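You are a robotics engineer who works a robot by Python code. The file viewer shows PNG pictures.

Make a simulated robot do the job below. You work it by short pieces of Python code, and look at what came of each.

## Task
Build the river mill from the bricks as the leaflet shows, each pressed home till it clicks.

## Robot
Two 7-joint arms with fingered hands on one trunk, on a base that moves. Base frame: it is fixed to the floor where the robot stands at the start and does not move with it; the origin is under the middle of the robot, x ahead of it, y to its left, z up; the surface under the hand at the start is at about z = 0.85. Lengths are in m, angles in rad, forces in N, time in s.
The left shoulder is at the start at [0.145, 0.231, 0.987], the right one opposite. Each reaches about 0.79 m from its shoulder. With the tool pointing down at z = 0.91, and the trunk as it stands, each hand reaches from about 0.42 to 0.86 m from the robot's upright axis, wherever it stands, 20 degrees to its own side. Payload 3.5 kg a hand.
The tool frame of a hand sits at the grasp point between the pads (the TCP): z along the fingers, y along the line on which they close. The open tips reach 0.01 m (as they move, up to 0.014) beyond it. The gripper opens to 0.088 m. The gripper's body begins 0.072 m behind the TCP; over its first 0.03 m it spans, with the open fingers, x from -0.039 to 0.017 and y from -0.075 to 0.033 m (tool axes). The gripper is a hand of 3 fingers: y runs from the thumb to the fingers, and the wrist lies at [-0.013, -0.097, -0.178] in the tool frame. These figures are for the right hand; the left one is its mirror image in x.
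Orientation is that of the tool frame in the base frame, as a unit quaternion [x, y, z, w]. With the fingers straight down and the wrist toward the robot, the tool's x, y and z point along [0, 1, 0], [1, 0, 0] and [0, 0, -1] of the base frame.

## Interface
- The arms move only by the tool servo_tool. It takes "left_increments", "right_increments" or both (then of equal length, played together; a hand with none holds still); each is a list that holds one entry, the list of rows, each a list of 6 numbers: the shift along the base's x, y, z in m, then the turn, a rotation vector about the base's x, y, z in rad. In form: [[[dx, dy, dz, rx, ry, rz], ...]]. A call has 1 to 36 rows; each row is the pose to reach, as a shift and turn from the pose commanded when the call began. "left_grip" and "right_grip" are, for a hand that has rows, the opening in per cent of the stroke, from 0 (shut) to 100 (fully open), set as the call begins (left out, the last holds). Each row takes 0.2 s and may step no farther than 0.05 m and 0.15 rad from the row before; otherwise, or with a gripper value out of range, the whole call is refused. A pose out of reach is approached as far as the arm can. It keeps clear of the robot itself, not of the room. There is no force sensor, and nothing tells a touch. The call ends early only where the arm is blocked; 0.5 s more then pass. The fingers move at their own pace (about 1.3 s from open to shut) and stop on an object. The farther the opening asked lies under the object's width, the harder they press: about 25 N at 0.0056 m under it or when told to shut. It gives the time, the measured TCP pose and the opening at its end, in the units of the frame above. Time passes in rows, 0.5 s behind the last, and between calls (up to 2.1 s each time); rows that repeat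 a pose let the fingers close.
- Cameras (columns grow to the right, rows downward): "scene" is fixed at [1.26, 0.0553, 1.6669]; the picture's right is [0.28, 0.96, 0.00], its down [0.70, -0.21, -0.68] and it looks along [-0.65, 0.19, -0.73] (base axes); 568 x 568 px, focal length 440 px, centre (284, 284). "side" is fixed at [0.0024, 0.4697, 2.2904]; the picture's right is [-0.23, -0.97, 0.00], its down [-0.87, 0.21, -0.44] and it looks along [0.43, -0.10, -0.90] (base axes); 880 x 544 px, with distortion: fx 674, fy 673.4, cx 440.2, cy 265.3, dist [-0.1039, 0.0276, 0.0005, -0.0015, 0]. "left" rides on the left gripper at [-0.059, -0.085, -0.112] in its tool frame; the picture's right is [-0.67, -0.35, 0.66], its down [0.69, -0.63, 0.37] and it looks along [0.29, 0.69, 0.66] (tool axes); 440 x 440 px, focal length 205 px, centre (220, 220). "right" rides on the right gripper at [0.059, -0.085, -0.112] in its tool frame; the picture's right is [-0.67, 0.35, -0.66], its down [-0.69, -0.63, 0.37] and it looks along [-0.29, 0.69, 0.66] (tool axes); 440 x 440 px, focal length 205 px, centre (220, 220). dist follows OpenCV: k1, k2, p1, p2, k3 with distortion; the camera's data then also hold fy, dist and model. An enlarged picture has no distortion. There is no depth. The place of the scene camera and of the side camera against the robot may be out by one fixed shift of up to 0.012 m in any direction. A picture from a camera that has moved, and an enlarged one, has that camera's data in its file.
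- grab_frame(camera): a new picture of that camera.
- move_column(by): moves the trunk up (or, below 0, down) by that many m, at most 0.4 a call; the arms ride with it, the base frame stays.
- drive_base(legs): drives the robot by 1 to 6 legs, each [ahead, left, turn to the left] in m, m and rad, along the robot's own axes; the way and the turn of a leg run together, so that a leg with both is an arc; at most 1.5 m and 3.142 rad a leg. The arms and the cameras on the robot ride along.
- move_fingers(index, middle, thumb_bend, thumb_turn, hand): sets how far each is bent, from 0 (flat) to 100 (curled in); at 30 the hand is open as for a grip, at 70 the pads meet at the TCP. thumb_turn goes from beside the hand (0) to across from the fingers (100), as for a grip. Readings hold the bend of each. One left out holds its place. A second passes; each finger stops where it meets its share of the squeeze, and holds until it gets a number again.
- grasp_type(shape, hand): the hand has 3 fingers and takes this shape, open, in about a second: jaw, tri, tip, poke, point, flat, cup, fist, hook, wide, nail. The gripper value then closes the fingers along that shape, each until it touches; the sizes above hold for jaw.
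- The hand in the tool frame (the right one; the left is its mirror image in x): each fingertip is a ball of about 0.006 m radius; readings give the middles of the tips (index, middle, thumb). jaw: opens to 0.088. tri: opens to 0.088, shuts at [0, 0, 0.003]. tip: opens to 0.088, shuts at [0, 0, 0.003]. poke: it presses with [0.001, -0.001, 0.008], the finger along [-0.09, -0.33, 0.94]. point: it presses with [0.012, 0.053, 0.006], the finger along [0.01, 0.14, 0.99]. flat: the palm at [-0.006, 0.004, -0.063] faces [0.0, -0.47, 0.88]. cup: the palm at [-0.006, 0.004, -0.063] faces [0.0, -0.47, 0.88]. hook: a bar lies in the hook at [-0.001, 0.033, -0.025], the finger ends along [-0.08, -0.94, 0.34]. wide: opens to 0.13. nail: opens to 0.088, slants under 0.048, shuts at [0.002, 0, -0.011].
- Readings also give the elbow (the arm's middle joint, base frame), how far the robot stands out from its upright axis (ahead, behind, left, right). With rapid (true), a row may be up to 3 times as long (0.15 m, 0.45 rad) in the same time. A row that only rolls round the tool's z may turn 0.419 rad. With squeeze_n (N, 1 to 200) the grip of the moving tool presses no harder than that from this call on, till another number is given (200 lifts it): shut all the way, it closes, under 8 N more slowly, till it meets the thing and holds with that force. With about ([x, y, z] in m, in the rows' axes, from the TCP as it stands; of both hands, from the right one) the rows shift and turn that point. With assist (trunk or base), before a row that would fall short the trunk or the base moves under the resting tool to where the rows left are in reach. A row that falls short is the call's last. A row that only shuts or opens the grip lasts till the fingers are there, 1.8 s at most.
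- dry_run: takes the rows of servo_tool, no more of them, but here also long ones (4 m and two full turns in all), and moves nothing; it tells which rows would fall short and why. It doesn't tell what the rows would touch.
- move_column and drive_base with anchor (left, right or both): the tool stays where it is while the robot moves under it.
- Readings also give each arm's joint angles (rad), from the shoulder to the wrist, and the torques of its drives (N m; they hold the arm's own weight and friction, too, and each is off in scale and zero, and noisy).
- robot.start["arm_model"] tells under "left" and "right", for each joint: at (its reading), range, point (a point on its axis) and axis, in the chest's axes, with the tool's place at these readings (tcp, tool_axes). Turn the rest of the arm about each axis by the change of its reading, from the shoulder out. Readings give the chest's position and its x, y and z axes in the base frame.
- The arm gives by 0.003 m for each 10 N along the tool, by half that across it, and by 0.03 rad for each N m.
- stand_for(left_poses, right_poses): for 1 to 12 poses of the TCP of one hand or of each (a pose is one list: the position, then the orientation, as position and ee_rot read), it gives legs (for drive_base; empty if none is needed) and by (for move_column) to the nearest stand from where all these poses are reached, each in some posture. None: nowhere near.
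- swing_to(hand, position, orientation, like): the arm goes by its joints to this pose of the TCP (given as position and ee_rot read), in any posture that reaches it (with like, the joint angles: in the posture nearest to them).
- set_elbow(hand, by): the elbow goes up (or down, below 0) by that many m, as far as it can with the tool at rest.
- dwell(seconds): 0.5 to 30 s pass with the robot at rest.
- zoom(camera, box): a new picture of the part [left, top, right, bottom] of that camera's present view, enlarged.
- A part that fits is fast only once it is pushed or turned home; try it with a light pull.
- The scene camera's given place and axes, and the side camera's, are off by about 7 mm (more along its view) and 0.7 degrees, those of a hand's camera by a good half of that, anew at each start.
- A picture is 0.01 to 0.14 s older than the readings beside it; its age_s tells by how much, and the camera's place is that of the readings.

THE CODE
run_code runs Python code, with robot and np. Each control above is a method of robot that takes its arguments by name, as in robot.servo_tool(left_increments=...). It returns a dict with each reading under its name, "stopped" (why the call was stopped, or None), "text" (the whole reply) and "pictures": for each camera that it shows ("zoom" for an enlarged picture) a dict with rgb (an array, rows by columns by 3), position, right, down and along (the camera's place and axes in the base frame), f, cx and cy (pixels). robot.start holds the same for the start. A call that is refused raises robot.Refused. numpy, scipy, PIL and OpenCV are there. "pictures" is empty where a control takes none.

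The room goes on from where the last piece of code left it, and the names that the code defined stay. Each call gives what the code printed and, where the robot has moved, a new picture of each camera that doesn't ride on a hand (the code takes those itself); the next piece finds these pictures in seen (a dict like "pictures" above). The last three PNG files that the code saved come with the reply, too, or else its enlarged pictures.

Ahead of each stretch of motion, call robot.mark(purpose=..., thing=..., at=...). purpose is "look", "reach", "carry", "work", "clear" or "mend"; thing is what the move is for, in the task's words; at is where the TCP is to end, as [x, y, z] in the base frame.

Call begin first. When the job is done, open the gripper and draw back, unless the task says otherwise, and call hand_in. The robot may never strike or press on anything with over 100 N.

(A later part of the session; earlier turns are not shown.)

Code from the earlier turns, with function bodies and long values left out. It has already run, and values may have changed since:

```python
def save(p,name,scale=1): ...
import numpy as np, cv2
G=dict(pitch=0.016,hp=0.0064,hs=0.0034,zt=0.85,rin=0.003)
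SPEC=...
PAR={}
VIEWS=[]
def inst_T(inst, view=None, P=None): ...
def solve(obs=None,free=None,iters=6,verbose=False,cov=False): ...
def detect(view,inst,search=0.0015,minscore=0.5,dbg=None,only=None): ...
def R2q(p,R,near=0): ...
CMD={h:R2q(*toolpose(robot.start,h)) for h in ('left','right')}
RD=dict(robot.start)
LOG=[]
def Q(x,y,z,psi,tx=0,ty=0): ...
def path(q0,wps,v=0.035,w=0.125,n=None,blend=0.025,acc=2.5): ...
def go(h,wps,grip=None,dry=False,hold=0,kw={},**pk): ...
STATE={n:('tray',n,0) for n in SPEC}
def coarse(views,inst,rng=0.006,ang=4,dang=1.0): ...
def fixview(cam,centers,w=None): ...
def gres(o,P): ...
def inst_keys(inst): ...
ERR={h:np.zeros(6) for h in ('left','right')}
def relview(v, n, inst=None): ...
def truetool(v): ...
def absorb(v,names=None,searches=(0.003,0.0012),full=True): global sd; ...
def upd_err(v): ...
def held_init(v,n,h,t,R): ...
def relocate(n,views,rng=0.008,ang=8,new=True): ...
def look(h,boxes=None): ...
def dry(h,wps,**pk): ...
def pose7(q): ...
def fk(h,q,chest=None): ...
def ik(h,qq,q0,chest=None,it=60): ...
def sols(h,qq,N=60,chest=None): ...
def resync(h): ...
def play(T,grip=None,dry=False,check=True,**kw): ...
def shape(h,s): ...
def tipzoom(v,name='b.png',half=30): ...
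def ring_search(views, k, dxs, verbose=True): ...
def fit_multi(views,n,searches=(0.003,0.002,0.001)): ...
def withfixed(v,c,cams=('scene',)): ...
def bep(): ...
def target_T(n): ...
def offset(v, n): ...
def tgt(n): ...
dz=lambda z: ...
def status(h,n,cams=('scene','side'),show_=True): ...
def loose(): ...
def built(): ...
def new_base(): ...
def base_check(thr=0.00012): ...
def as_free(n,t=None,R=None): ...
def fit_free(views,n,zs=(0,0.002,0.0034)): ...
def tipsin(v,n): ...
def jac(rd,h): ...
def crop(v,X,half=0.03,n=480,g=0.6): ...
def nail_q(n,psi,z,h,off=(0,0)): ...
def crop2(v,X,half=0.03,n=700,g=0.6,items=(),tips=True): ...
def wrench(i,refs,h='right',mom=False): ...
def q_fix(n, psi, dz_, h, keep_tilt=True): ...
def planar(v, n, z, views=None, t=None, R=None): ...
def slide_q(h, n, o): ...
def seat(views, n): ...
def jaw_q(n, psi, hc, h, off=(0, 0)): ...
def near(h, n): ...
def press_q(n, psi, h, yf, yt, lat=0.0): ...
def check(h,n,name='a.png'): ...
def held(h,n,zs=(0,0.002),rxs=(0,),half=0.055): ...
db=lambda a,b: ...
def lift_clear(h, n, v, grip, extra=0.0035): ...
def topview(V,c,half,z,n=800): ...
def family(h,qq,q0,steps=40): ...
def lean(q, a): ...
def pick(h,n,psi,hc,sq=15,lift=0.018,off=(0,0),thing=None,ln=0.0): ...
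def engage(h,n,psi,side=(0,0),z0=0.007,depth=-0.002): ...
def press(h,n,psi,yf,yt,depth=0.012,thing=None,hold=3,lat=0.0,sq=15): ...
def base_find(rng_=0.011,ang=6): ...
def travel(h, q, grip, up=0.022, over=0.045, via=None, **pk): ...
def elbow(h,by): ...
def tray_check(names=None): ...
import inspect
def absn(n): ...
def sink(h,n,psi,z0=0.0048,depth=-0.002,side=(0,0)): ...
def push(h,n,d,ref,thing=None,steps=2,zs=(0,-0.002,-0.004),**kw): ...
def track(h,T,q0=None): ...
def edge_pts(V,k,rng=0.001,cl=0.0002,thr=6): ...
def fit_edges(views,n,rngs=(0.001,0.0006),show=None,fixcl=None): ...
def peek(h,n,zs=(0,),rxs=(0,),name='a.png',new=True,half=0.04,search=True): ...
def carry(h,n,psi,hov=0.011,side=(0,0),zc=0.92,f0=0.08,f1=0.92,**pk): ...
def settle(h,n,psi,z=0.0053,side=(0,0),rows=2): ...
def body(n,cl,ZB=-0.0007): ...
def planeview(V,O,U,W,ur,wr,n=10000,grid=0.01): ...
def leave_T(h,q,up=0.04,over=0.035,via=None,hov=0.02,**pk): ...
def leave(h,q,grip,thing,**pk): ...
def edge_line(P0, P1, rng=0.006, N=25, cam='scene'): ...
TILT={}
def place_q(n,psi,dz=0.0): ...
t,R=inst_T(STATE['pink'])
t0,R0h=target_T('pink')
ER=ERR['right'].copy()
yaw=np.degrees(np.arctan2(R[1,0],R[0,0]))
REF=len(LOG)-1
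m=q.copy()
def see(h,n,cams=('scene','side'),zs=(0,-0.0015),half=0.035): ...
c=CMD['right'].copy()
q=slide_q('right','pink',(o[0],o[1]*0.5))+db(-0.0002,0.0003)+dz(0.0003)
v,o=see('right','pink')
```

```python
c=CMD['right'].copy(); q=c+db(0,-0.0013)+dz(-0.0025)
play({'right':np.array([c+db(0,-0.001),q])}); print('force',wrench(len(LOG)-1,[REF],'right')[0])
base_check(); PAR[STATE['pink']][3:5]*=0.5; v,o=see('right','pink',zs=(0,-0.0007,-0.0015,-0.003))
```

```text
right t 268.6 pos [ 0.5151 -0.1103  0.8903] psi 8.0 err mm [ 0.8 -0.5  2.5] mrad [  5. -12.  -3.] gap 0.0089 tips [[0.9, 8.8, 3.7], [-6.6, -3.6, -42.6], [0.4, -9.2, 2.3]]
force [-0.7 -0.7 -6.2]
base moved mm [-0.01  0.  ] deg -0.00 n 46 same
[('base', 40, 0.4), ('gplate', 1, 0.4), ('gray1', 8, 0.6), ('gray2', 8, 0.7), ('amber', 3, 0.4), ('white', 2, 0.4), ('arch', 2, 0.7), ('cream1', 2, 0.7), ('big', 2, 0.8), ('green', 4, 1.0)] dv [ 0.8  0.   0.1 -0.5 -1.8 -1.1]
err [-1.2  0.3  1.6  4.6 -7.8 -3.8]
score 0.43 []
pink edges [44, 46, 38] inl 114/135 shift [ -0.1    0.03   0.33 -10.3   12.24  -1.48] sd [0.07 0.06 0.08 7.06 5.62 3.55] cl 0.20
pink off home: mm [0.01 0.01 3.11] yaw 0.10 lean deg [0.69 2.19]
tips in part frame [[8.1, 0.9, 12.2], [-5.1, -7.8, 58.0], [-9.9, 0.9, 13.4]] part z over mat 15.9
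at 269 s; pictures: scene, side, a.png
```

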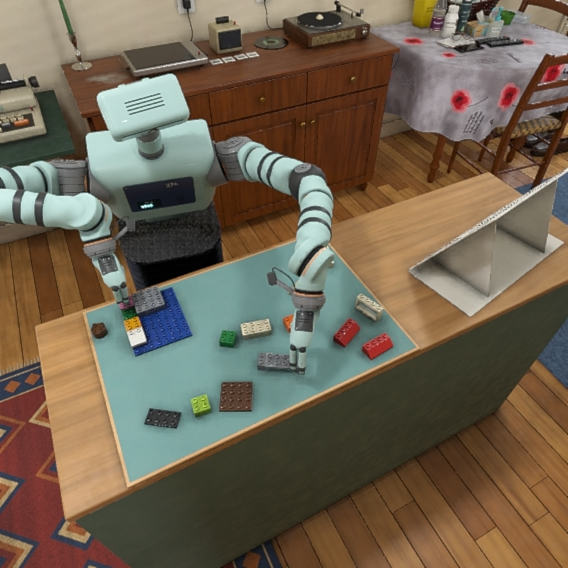

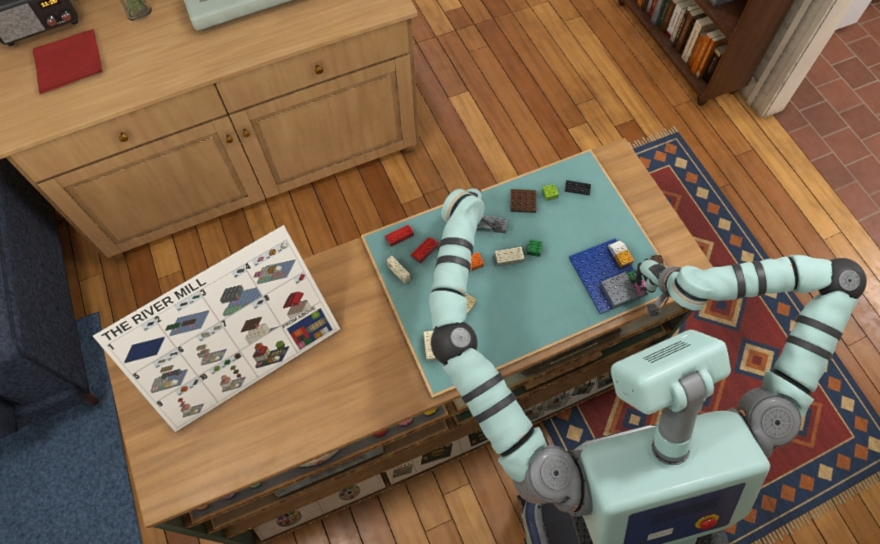

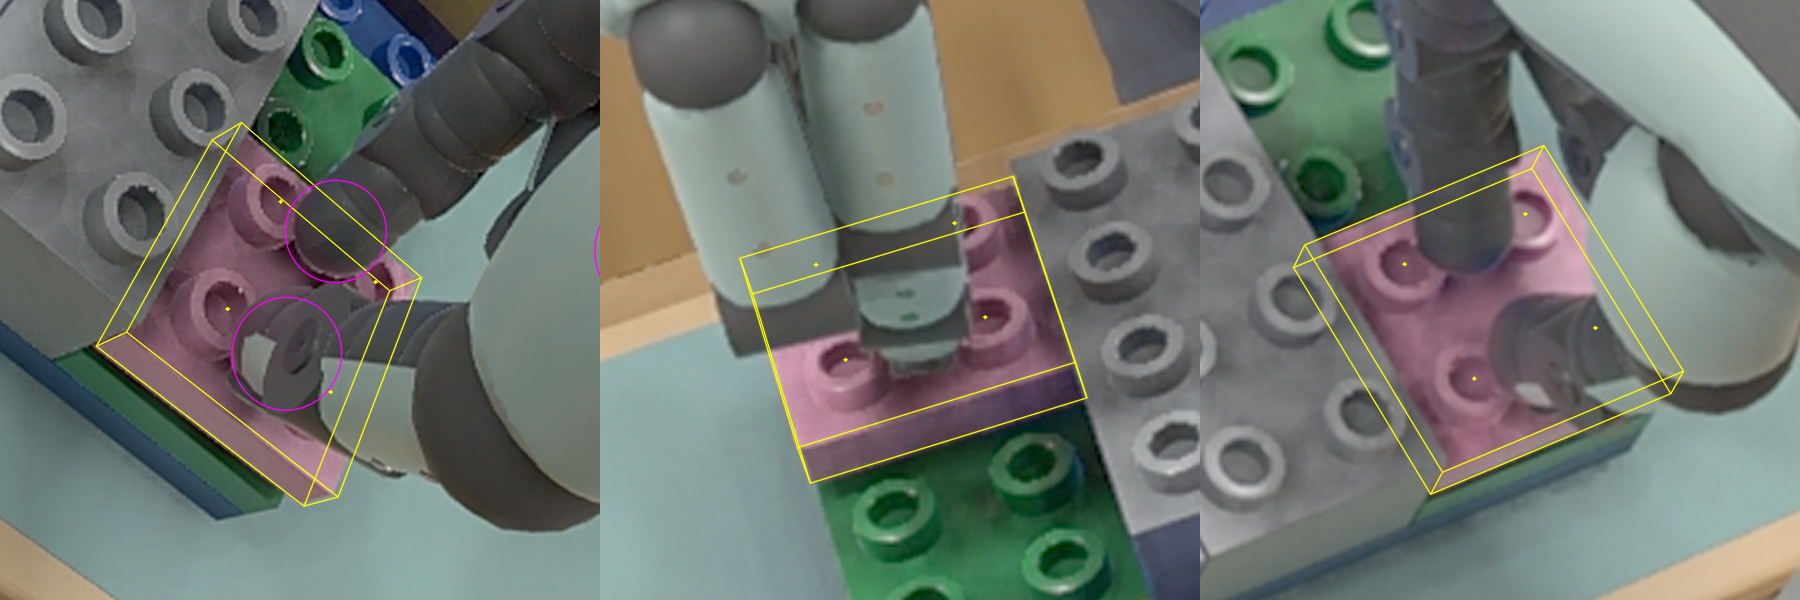

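```python
c=CMD['right'].copy(); q=c+db(0,-0.001)+dz(-0.008)
play({'right':np.array([c+db(0,-0.0008)+dz(-0.004),q])}); print('force',wrench(len(LOG)-1,[REF],'right')[0])
base_check(); PAR[STATE['pink']][3:5]*=0.3; v,o=see('right','pink',zs=(0,-0.001,-0.002,-0.003))
```

```text
right t 269.5 pos [ 0.5133 -0.1105  0.8873] psi 8.0 err mm [-1.1  0.3  7.5] mrad [ 10. -14.  -3.] gap 0.0083 tips [[1.1, 8.0, 3.0], [-6.6, -3.6, -42.6], [0.4, -9.2, 2.3]]
force [  0.7  -0.4 -17.4]
base moved mm [-0.01 -0.  ] deg -0.00 n 46 same
[('base', 39, 0.5), ('gplate', 2, 0.5), ('gray1', 8, 0.8), ('gray2', 8, 0.7), ('amber', 3, 0.4), ('white', 2, 0.9), ('cream1', 1, 2.0), ('big', 1, 0.3), ('green', 3, 1.4)] dv [-0.7  0.5  0.9 -1.3 -0.9 -1.4]
err [ -1.2   0.7   6.   11.  -11.1  -2.1]
score 0.45 []
pink edges [44, 44, 42] inl 118/137 shift [ 0.06  0.25 -0.11 13.92  0.09 -3.8 ] sd [0.08 0.06 0.09 6.88 5.64 3.68] cl 0.20
pink off home: mm [ 0.12 -0.06  0.  ] yaw -0.10 lean deg [ 0.08 -0.13]
tips in part frame [[7.4, 1.2, 12.2], [-4.6, -6.2, 57.8], [-9.8, 0.9, 12.8]] part z over mat 12.8
at 269 s; pictures: scene, side, a.png
```

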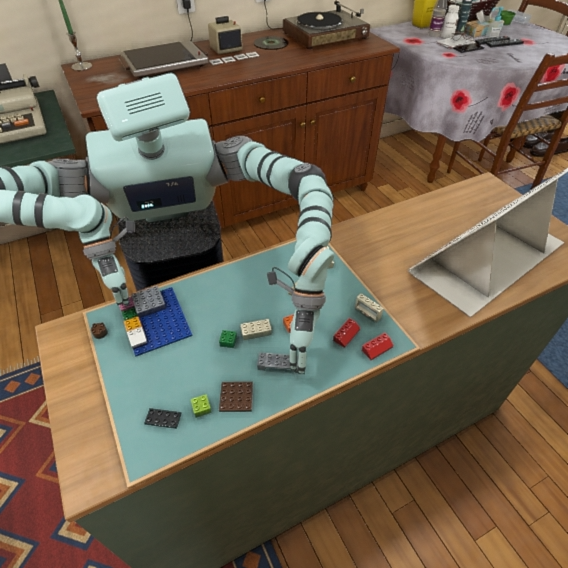

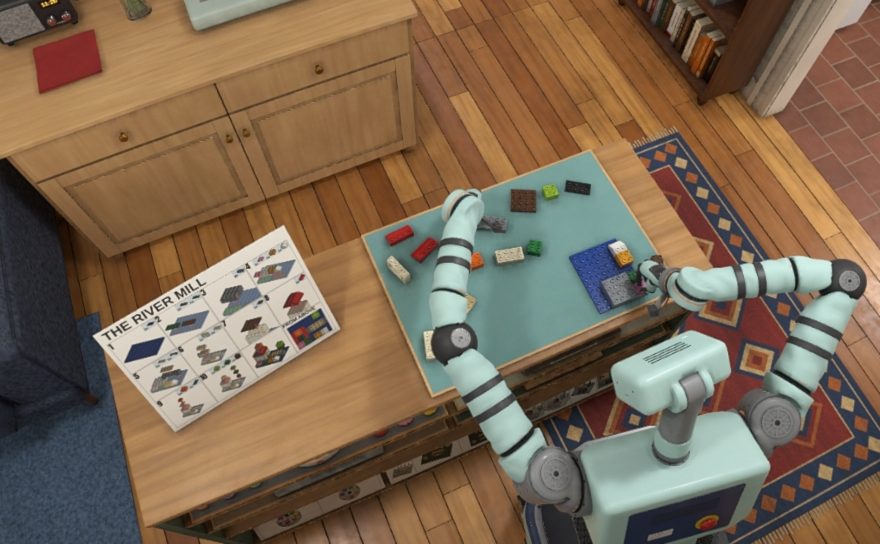

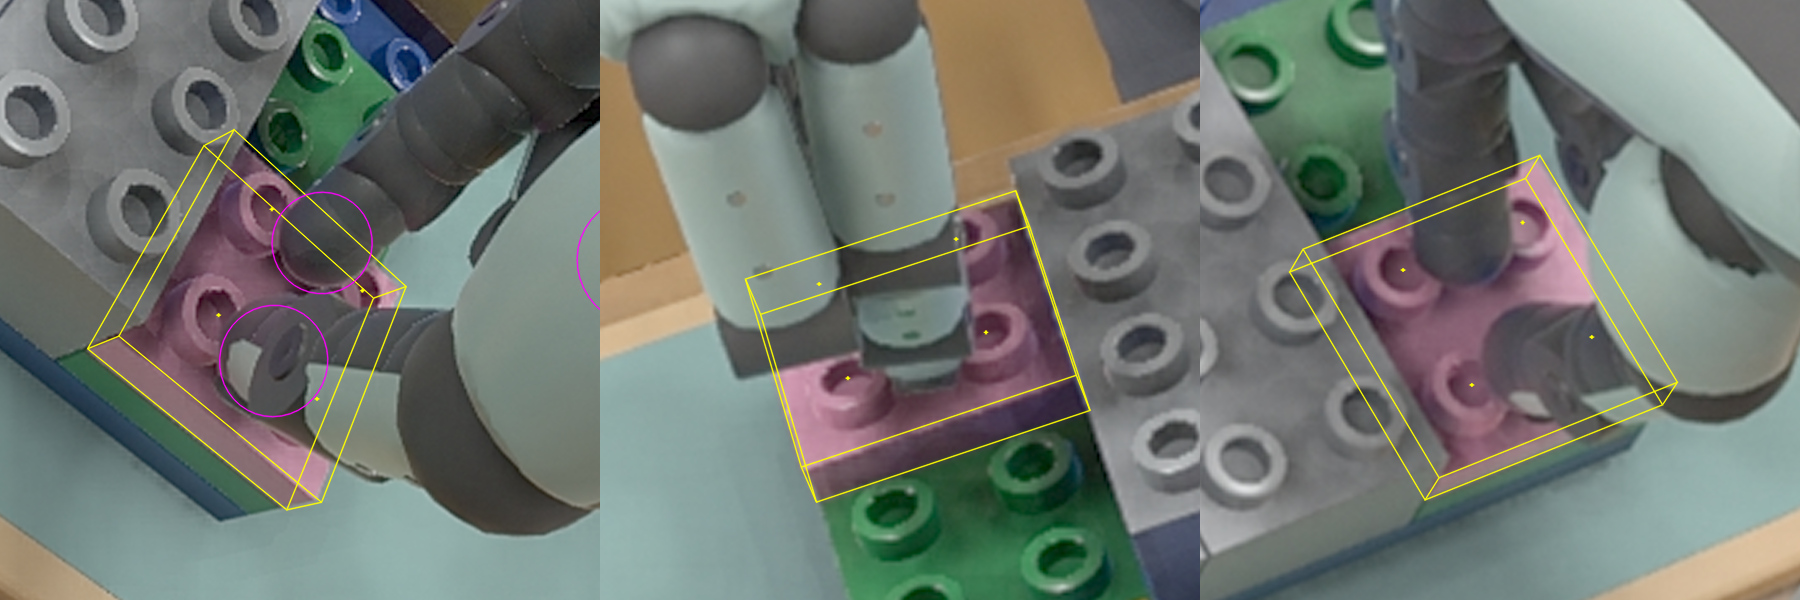

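```python
STATE['pink']=('on','pink',bep()); TILT.pop('pink')
v=near('left','arch'); print(RD['left_elbow'])
```

```text
[('big', 16, 0.3), ('red1', 1, 0.8), ('black', 1, 1.0), ('orange', 1, 0.2), ('lime', 4, 0.6)] dv [-1.5 -0.4 -0.7 -0.5  0.6  1. ]
err [-1.2 -2.1  0.2  0.   0.2 -0.2]
arch coarse [1.201 0.    0.    0.   ] [('left', 12, np.float64(0.3)), ('scene', 8, np.float64(0.7))] [ 0.7666  0.1909 -1.9538]
moved [-0.1  0.  -0.3]
tips in part frame [[-30.1, 25.9, 35.6], [-44.3, 26.2, 36.0], [-34.8, -29.1, 36.5]] part z over mat 0.0
[0.4167, 0.3411, 1.0568]
at 269 s; pictures: a.png
```

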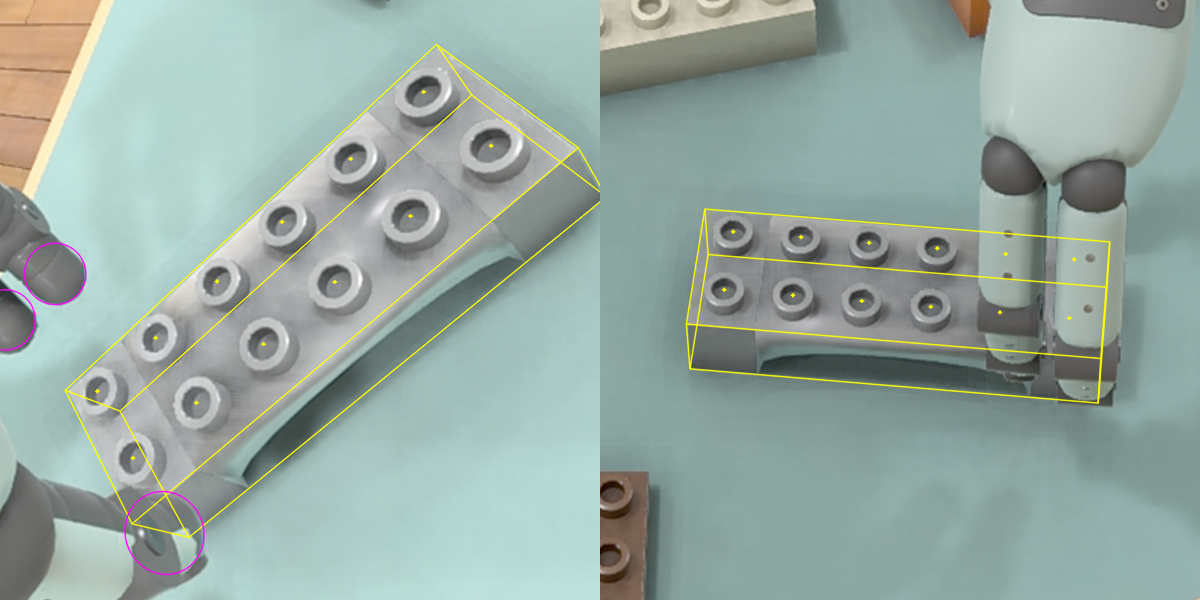

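```python
c=CMD['right'].copy(); qr=Q(0.56,-0.29,0.97,0)
robot.mark(purpose='clear',thing='pink 2x2 plate',at=[float(x) for x in qr[:3]])
TR=path(c,[c+dz(0.04),qr],blend=0.015); TR=np.vstack([c+dz(0.006),TR[np.argmax(TR[:,2]>c[2]+0.012):]])
q=jaw_q('arch',-22,0.0138,'left',(-0.0365,0))-ERR['left']; cl=CMD['left'].copy(); m=q.copy(); m[2]=q[2]+0.7*(cl[2]-q[2]); TL=path(cl,[m,q],n=4,blend=0); TL=np.vstack([np.tile(cl,(len(TR)-4,1)),TL])
play({'right':TR,'left':TL})
robot.mark(purpose='reach',thing='grey arch',at=[float(x) for x in q[:3]])
def grab(h,n,sq=15,lift=0.018,thing=None,hc=0.012,rxs=(0,),half=0.06):
    q=CMD[h].copy(); go(h,[q],grip=0,n=1,kw=dict(squeeze_n=sq))
    v=look(h); absorb(v,absn(n),full=False); t,R=relview(v,n); held_init(v,n,h,t,R)
    robot.mark(purpose='carry',thing=thing or n,at=[float(x) for x in target_T(n)[0]+[0,0,hc+0.003]])
    go(h,[q+dz(lift)],n=3)
    v=peek(h,n,zs=(0,0.002,0.005,lift),rxs=rxs,half=half,new=False); upd_err(v); return v
v=grab('left','arch',thing='grey arch',half=0.07); print(inst_T(STATE['arch'],v)[1].round(3))
```

```text
right t 271.9 pos [ 0.5608 -0.2907  0.9687] psi 0.1 err mm [ 0.8 -0.7 -1.3] mrad [  7. -10.   1.] gap 0.0073 tips [[0.6, 9.4, 4.2], [-7.3, -2.7, -40.1], [-0.3, -11.5, 2.9]]
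left t 271.9 pos [0.782  0.2248 0.8748] psi -21.9 err mm [ 1.  -1.1 -0.6] mrad [-1.  2.  0.] gap 0.0416 tips [[-4.9, 26.9, 3.0], [9.3, 27.2, 2.6], [-0.2, -28.1, 2.2]]
left t 273.0 pos [0.7819 0.2246 0.8746] psi -22.0 err mm [ 0.9 -1.3 -0.8] mrad [-1.  5. -1.] gap 0.0272 tips [[-5.3, 18.8, 2.7], [9.9, 18.8, 2.8], [-0.1, -19.6, 1.9]]
[('big', 16, 0.3), ('lime', 4, 0.2)] dv [-0.6 -0.  -0.1  1.1  1.   0.8]
left t 273.9 pos [0.7806 0.223  0.8931] psi -22.0 err mm [-0.4 -2.9 -0.3] mrad [-1.  5. -1.] gap 0.0251 tips [[-5.9, 19.2, 3.8], [9.4, 18.4, 3.9], [-0.1, -19.6, 1.9]]
[('big', 16, 0.3), ('black', 2, 1.6), ('orange', 1, 0.6), ('lime', 4, 0.5)] dv [-1.3 -0.  -0.6  1.2  0.2  0.8]
err [-0.6 -3.  -0.7  1.4  3.9 -0.2]
search [1.0371e+00 6.0000e-04 6.0000e-04 0.0000e+00] [0 0 0 0 0 0]
arch in hand [('left', 12, 1.0), ('scene', 8, 0.5)] t [-35.61  -0.64  17.09] rot deg [1.4  0.52 0.4 ] sd [0.03 0.08 0.03] [0.19 0.07 0.05]
arch edges [110, 91] inl 191/248 shift [-0.01  0.11 -0.02 -4.87 -0.56 -0.19] sd [0.03 0.04 0.03 1.99 1.08 0.79] cl 0.20
tips in part frame [[-30.0, 19.3, 13.3], [-45.3, 18.4, 13.1], [-35.5, -19.5, 14.5]] part z over mat 17.9
[[-0.38   0.925  0.015]
 [-0.925 -0.38  -0.016]
 [-0.009 -0.02   1.   ]]
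at 274 s; pictures: scene, side, a.png
```

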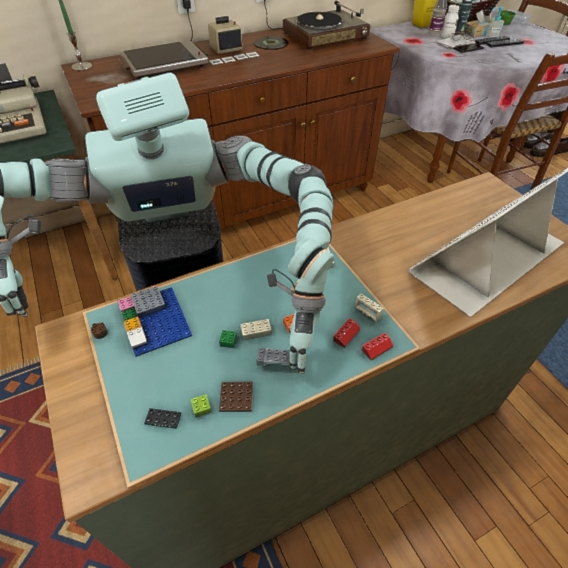

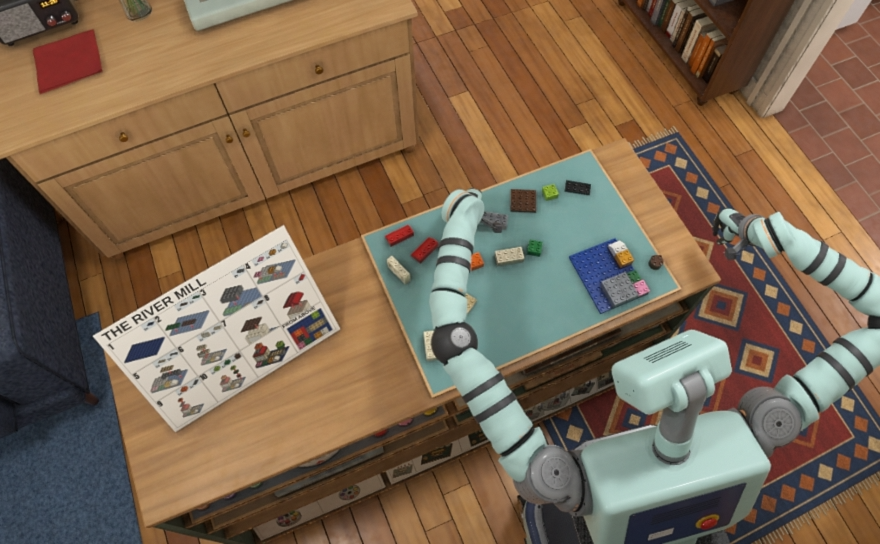

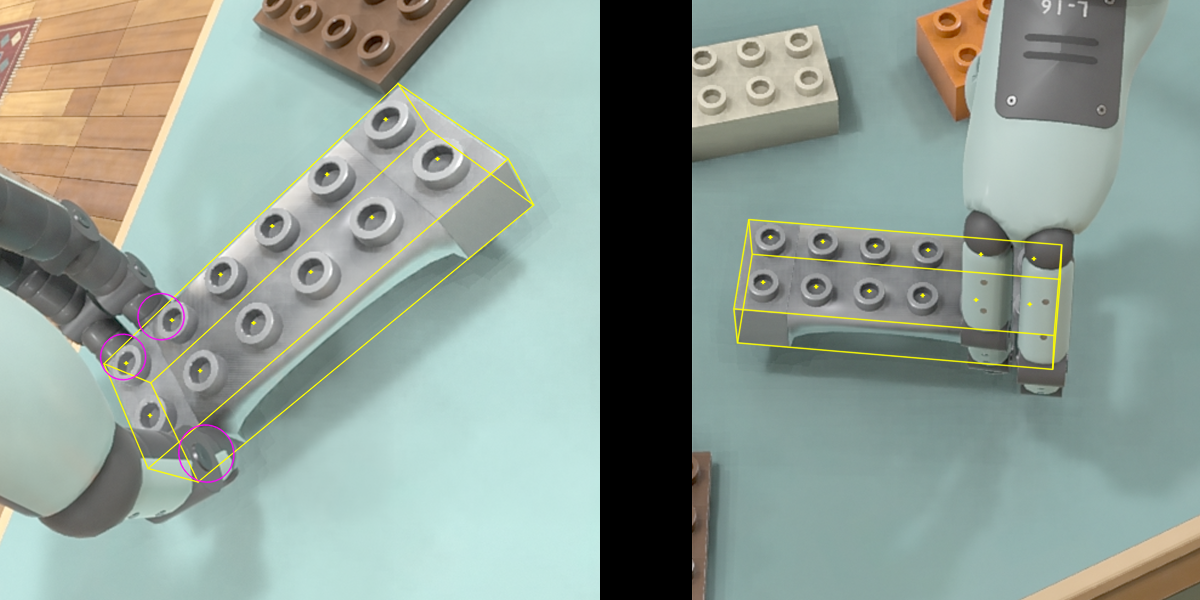

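```python
q=place_q('arch',-80,0.012)-np.array([-0.001,-0.0005,-0.0003,-0.002,-0.003,0.002])+db(0.004,0.002); c=CMD['left'].copy(); print(q.round(4))
a_=c+(q-c)*0.08; a_[2]=0.912; b_=q+db(0.008,0.02)+dz(0.016)
T=path(c,[a_,b_,q+db(0.002,0.001)+dz(0.006),q],blend=0.015); tr=track('left',T); print(len(T),[(e.round(2).tolist(),round(float(m),2),int(j)) for _,e,m,j in tr[::4]+tr[-1:]])
play({'left':T}); print(RD['left_elbow']); base_check(); v,o=held('left','arch',half=0.07)
```

```text
[ 0.6404 -0.0383  0.8932 -0.0155  0.0093 -1.4021]
12 [([0.42, 0.35, 1.05], 0.68, 5), ([0.42, 0.34, 1.06], 0.58, 5), ([0.43, 0.3, 1.05], 0.43, 5), ([0.44, 0.27, 1.04], 0.44, 5)]
left t 277.4 pos [ 0.6406 -0.0383  0.891 ] psi -80.0 err mm [ 0.2 -0.  -2.2] mrad [-3. -5.  6.] gap 0.0251 tips [[-5.9, 19.2, 3.8], [9.4, 18.4, 3.9], [-0.1, -19.6, 1.9]]
[0.4406, 0.2609, 1.039]
base moved mm [ 0.36 -0.33] deg 0.22 n 10 NEW
[('base', 12, 0.5), ('gplate', 2, 0.7), ('gray1', 8, 0.5), ('gray2', 5, 0.3), ('pink', 4, 0.5), ('amber', 4, 0.9), ('white', 2, 0.2)] dv [-1.5 -0.7 -1.1  0.9  1.2  0.3]
err [-1.5 -0.1 -1.5 -1.1 -5.6  5. ]
search [1.0063 0.     0.     0.    ] [0 0 0 0 0 0]
arch in hand [('left', 12, 0.6), ('scene', 5, 0.6)] t [-35.48  -0.52  17.5 ] rot deg [1.55 0.99 0.33] sd [0.04 0.09 0.06] [0.2  0.11 0.08]
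arch edges [113, 72] inl 183/226 shift [ -0.06   0.2   -0.09 -11.69  -1.49   0.59] sd [0.04 0.05 0.05 2.26 1.66 1.09] cl 0.20
tips in part frame [[-30.0, 19.2, 13.4], [-45.3, 18.3, 13.0], [-35.6, -19.7, 14.7]] part z over mat 16.8
arch off home: mm [ 3.38  2.41 10.4 ] yaw -0.02 lean deg [-0.58  0.21]
at 277 s; pictures: scene, side, a.png
```

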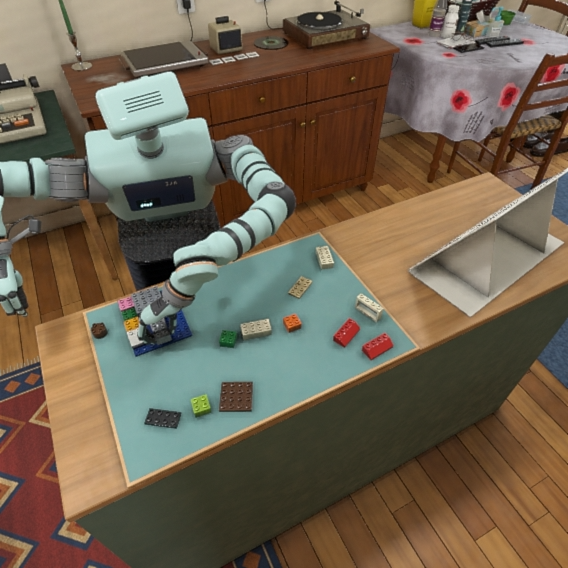

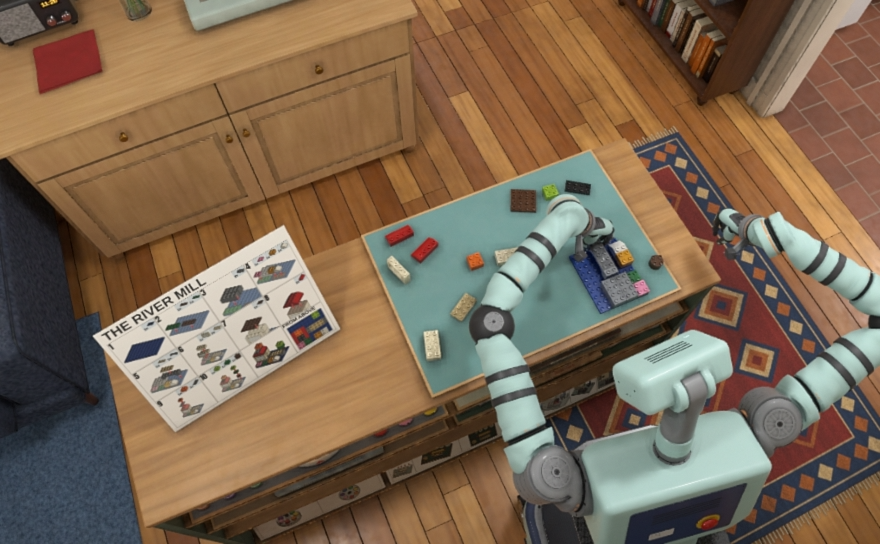

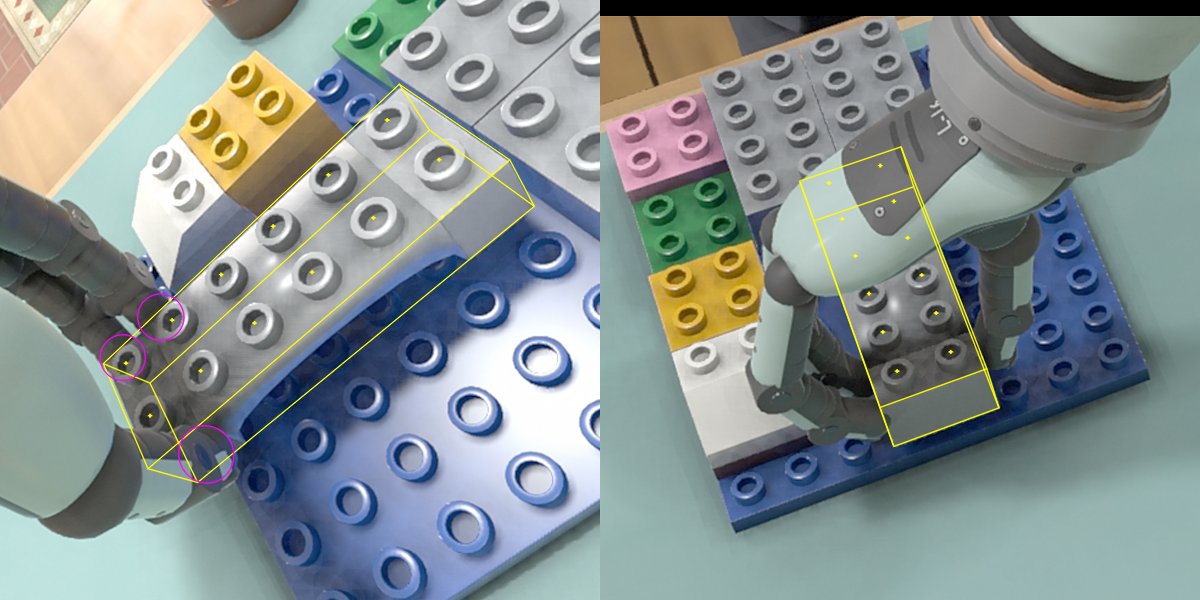

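```python
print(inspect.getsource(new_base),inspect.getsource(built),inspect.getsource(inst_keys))
def base_check(thr=0.00012,rng=0.006):
    t,R=inst_T(STATE['base']); V=fixview('scene',[t+R@[a,b,z] for a,b,z in ((-0.045,0,0.04),(0.035,0,0.01))]); old=PAR[STATE['base']].copy(); oldS=dict(STATE); k=new_base()
    ob=[o for n in built() for o in [detect(V,STATE[n],0.0015)] if o]
    if sum(len(o['idx']) for o in ob)<14: b=coarse([V],k,rng,3,0.5); PAR[k]+=np.r_[(R@[b[1],b[2],0])[:2],b[3]]
    for s in (0.0015,0.0008):
        ob=[o for n in built() for o in [detect(V,STATE[n],s)] if o]; solve(ob,free=lambda kk:kk==k)
    d=PAR[k]-old; moved=np.hypot(d[0],d[1])+abs(d[2])*0.06>thr
    print('base moved mm',(d[:2]*1e3).round(2),'deg %.2f'%np.degrees(d[2]),'n',sum(len(o['idx']) for o in ob),'res %.1f'%np.median(np.abs(np.concatenate([gres(o,PAR) for o in ob]))),'NEW' if moved else 'same')
    if not moved: STATE.update(oldS)
    return V
base_check(); v,o=held('left','arch',half=0.07)
v,o=settle('left','arch',-80,z=0.0058,side=(0.0007,0))
```

```text
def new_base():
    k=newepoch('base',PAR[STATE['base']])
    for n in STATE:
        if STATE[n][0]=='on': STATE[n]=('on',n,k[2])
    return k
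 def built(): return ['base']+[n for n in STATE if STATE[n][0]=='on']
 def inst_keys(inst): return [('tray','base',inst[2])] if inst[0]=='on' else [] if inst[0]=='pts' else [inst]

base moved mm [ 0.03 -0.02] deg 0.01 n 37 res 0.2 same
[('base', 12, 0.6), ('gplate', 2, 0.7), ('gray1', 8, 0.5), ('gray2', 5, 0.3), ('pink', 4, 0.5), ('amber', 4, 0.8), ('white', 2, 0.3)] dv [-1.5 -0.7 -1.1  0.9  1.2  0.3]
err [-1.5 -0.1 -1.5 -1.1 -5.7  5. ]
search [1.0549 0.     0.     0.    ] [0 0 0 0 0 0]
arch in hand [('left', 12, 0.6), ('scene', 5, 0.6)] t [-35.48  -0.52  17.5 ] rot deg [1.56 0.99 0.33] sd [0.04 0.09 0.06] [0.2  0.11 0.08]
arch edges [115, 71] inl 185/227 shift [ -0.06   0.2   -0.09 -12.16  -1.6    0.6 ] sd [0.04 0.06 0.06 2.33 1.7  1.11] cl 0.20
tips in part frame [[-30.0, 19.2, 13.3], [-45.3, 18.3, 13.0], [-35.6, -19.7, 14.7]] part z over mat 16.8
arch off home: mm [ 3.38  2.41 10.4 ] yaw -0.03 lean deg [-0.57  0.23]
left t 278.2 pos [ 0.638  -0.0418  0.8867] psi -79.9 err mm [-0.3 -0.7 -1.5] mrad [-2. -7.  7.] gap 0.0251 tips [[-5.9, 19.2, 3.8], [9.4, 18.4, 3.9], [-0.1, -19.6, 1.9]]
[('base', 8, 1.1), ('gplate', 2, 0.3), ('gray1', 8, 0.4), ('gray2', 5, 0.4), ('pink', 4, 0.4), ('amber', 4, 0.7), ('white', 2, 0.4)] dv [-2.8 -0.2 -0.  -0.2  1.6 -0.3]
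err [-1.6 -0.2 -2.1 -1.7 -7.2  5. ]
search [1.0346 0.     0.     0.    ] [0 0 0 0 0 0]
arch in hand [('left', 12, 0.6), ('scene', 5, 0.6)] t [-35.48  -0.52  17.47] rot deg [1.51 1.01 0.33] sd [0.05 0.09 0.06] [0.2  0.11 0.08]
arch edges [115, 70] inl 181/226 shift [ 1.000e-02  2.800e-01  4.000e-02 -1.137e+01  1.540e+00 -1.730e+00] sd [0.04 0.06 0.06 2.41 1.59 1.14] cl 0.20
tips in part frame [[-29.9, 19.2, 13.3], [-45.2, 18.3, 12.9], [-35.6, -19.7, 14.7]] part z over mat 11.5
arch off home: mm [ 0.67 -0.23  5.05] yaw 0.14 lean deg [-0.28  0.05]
at 278 s; pictures: scene, side, a.png
```

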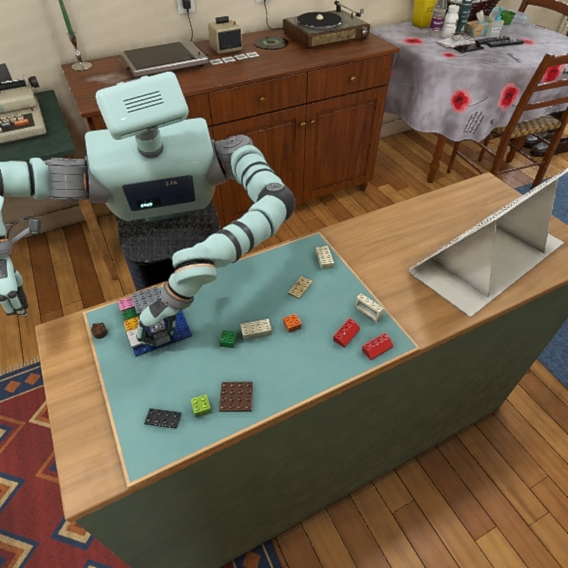

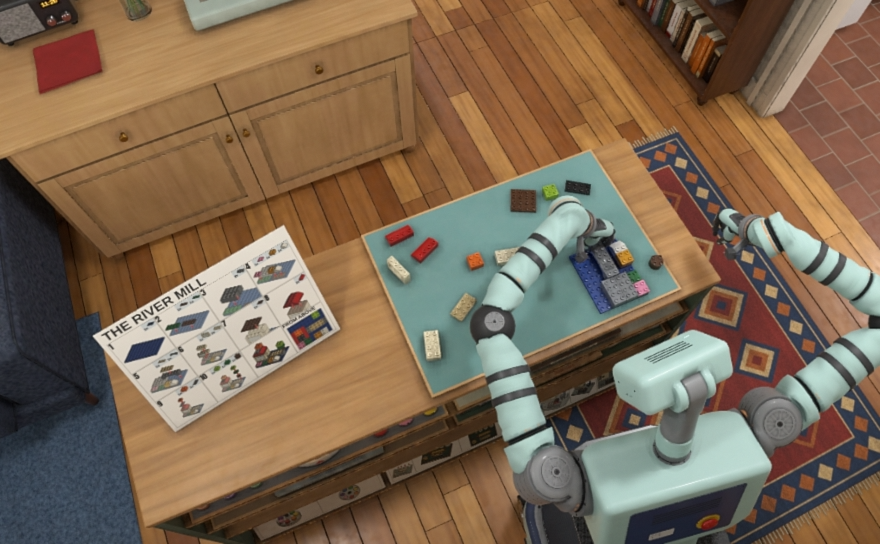

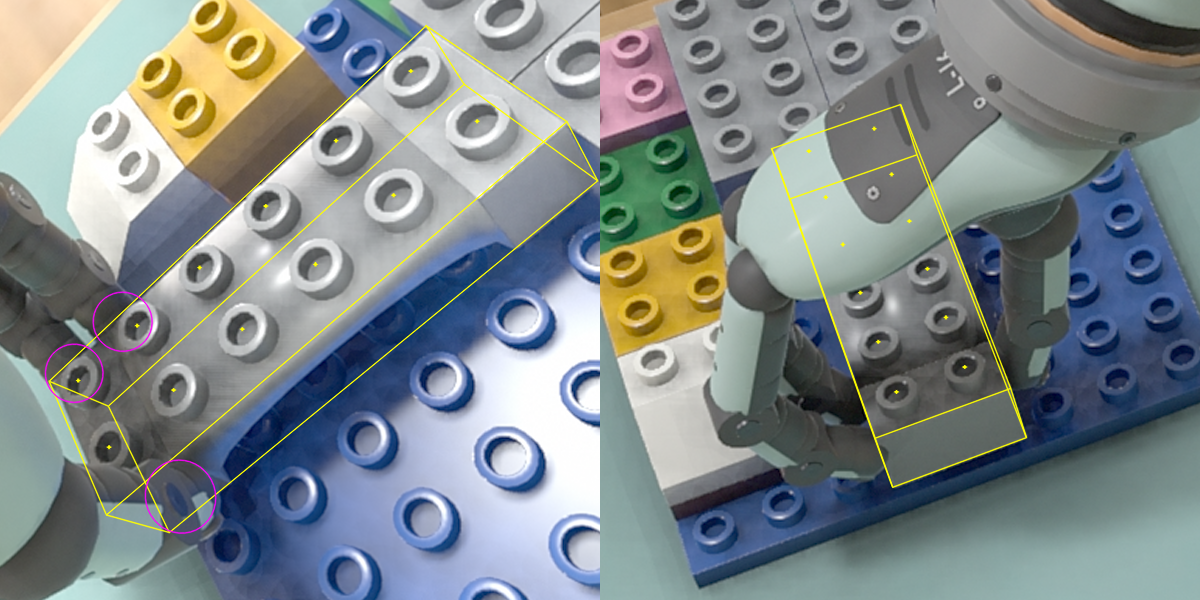

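```python
TILT['arch']=(0,-0.008); REF=len(LOG)-1; q=place_q('arch',-80,0)-ERR['left']
play({'left':np.array([q+dz(0.0049),q+dz(0.003),q+dz(0.0)])}); print('force',wrench(len(LOG)-1,[REF],'left')[0])
base_check(); v=peek('left','arch',zs=(0,-0.002),new=False,half=0.07); o=offset(v,'arch')
```

```text
left t 279.1 pos [ 0.6387 -0.0415  0.8849] psi -80.6 err mm [ 1.1 -0.4  1.6] mrad [-4. -2. -3.] gap 0.0251 tips [[-5.9, 19.2, 3.8], [9.4, 18.4, 3.9], [-0.1, -19.6, 1.9]]
force [-1.  -0.1 -3.9]
base moved mm [0.32 0.24] deg 0.11 n 35 res 0.2 NEW
[('base', 8, 0.8), ('gplate', 2, 0.3), ('gray1', 8, 0.4), ('gray2', 6, 0.5), ('pink', 4, 0.3), ('amber', 4, 0.8), ('white', 2, 0.6)] dv [-1.2 -0.9 -0.8  0.5  1.3  0.4]
err [-0.9  0.   0.5 -4.7 -4.8 -0.5]
search [7.591e-01 0.000e+00 6.000e-04 0.000e+00] [0 0 0 0 0 0]
arch in hand [('left', 12, 0.8), ('scene', 4, 0.5)] t [-35.8   -0.2   16.78] rot deg [ 1.43  0.37 -0.1 ] sd [0.05 0.1  0.06] [0.2  0.11 0.08]
arch edges [114, 71] inl 179/224 shift [ -0.02   0.3    0.02 -13.3    0.67  -1.38] sd [0.04 0.07 0.07 2.87 1.7  1.2 ] cl 0.20
tips in part frame [[-30.0, 19.1, 12.9], [-45.3, 18.3, 12.7], [-35.9, -19.7, 14.5]] part z over mat 9.8
arch off home: mm [ 0.01 -0.26  3.4 ] yaw -0.02 lean deg [0.39 0.34]
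at 279 s; pictures: scene, side, a.png
```

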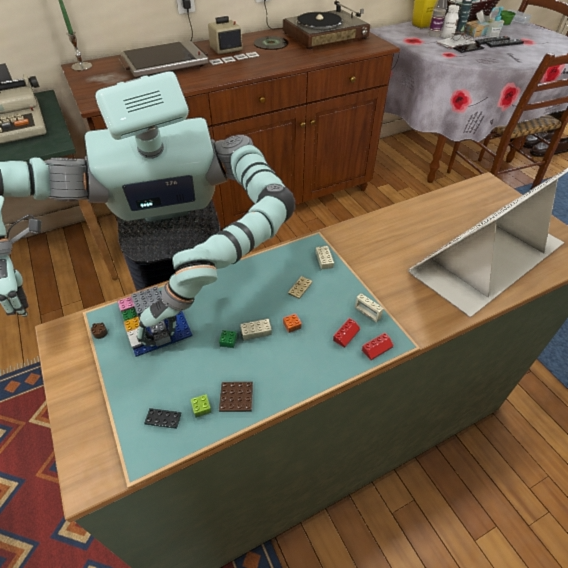

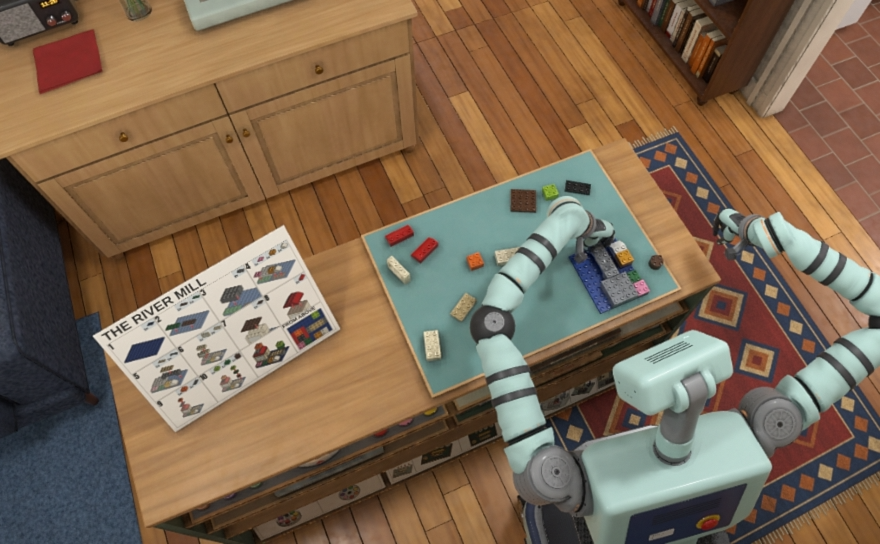

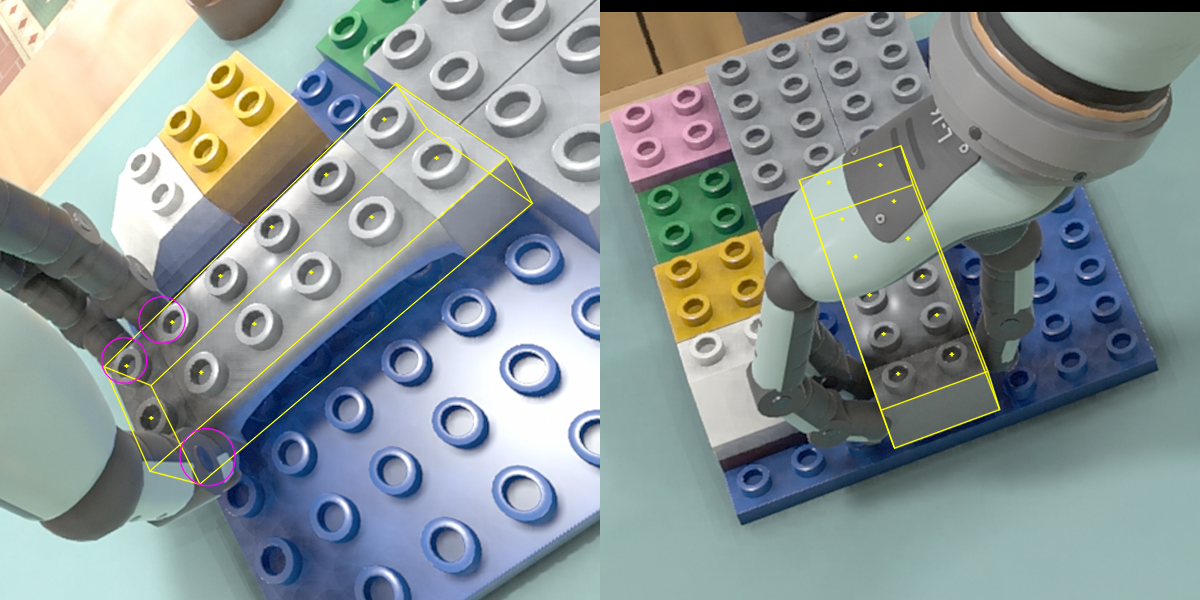

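```python
TILT.pop('arch'); t,R=inst_T(STATE['arch'],v); c=CMD['left'].copy(); ER=np.array([-0.0015,-0.0002,-0.001,-0.002,-0.005,0.003])
qp,g=press_q('arch',-80,'left',0.008,-0.008); qp=qp-ER; print(qp.round(4),g)
robot.mark(purpose='work',thing='grey arch',at=[float(x) for x in (qp+dz(-0.005))[:3]])
m=c+(qp-c)*0.25; m[2]=qp[2]+0.010
play({'left':np.array([c+dz(0.001),c+dz(0.005),c+dz(0.016),m])},{'left':40})
base_check(); as_free('arch',t,R); v,o=see('left','arch',cams=('scene',),zs=(0,),half=0.06); upd_err(v)
```

```text
[ 0.6007 -0.0472  0.8978  0.002   0.005  -1.4038] 3.954802259887005
left t 280.3 pos [ 0.6287 -0.0449  0.9069] psi -80.6 err mm [ 0.3 -2.3 -0.9] mrad [ 1. -2. -3.] gap 0.0346 tips [[-5.4, 24.1, 3.0], [8.6, 23.6, 4.2], [0.0, -23.7, 2.1]]
base moved mm [ 0.37 -0.42] deg -0.33 n 29 res 0.2 NEW
[('base', 10, 0.8), ('gplate', 2, 0.2), ('gray1', 8, 0.5), ('gray2', 7, 0.2), ('pink', 4, 0.4), ('amber', 4, 0.5), ('white', 2, 0.2), ('round', 4, 0.6)] dv [-2.   0.6 -0.2  0.1  0.3  2. ]
err [-1.  -1.1 -1.2  0.4 -3.7 -0.6]
score 1.23 [('left', 11, 0.5), ('scene', 9, 1.0)]
arch edges [109, 96] inl 211/252 shift [  0.05  -0.21   0.03 -10.56  -1.65   0.84] sd [0.04 0.05 0.04 2.25 1.56 0.85] cl 0.20
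arch off home: mm [ 0.03 -0.23  3.33] yaw 0.04 lean deg [0.32 0.4 ]
tips in part frame [[-20.6, 24.5, 36.2], [-34.6, 24.0, 34.9], [-25.9, -23.3, 37.1]] part z over mat 9.7
at 280 s; pictures: scene, side, a.png
```

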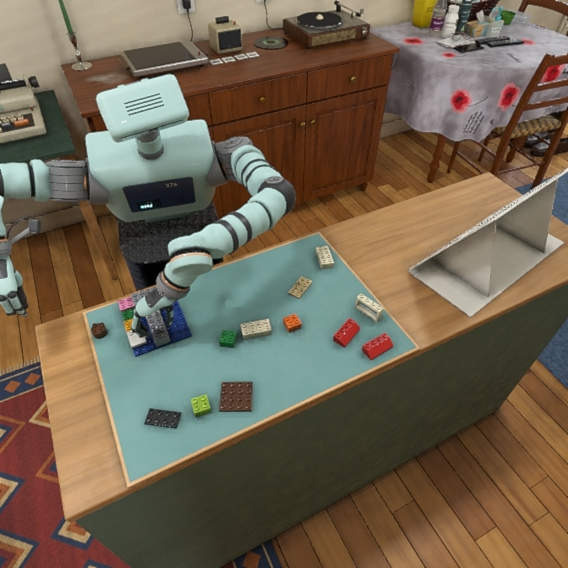

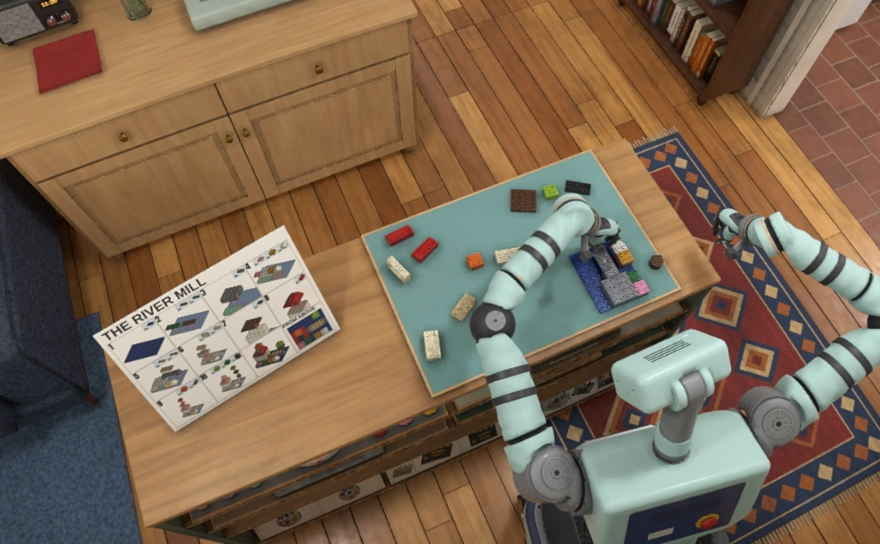

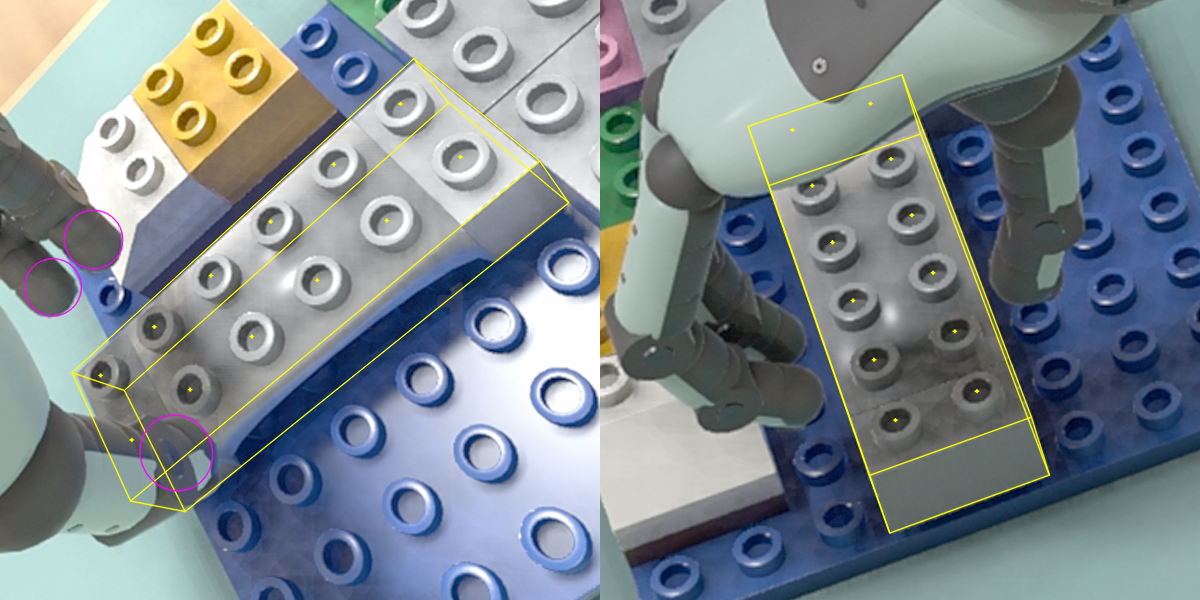

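```python
def press2(h,n,psi,yf,yt,depth=0.008,lat=0.0,hold=3,sq=15,cams=('scene',),half=0.06):
    global REF
    REF=len(LOG)-1; q,g=press_q(n,psi,h,yf,yt,lat); q=q-ERR[h]; c=CMD[h].copy(); m=q.copy(); m[2]=max(c[2]-0.002,q[2]+0.0065)
    play({h:np.array([c+(m-c)*(i+1)/hold for i in range(hold)]+[q+dz(0.004),q+dz(-0.0005),q+dz(-0.55*depth),q+dz(-depth)])},{h:g},squeeze_n=sq)
    print('force',wrench(len(LOG)-1,[REF],h)[0]); base_check(); t,R=target_T(n); as_free(n,t,R); return see(h,n,cams=cams,zs=(0,0.001,0.002,0.003),half=half)
v,o=press2('left','arch',-80,0.008,-0.008,depth=0.008)
```

```text
left t 282.1 pos [ 0.5998 -0.0501  0.8934] psi -80.5 err mm [-0.7 -3.2  3.4] mrad [-8. -2.  1.] gap 0.0045 tips [[-4.1, 1.5, 1.3], [9.6, 1.9, 0.1], [2.6, -3.4, 0.3]]
force [ -3.   -3.4 -12.9]
base moved mm [0.01 0.02] deg -0.00 n 42 res 0.3 same
[('base', 16, 0.7), ('gplate', 2, 0.6), ('gray1', 8, 0.4), ('gray2', 8, 0.4), ('pink', 4, 0.4), ('amber', 4, 0.6), ('round', 4, 0.5)] dv [-1.3  0.1 -1.5  0.8  1.9 -0.2]
err [-2.1 -1.3  3.4 -8.2 -3.7  1.9]
score 0.78 [('left', 5, 1.1), ('scene', 5, 0.3)]
arch edges [105, 86] inl 177/220 shift [  0.02  -0.21   0.12 -11.24  -0.96  -1.02] sd [0.05 0.05 0.06 2.52 1.67 0.99] cl 0.20
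arch off home: mm [-0.08 -0.22  0.04] yaw -0.08 lean deg [0.06 0.71]
tips in part frame [[-7.2, -1.7, 27.9], [6.5, -2.0, 29.1], [-0.5, 3.2, 28.9]] part z over mat 6.4
at 282 s; pictures: scene, side, a.png
```

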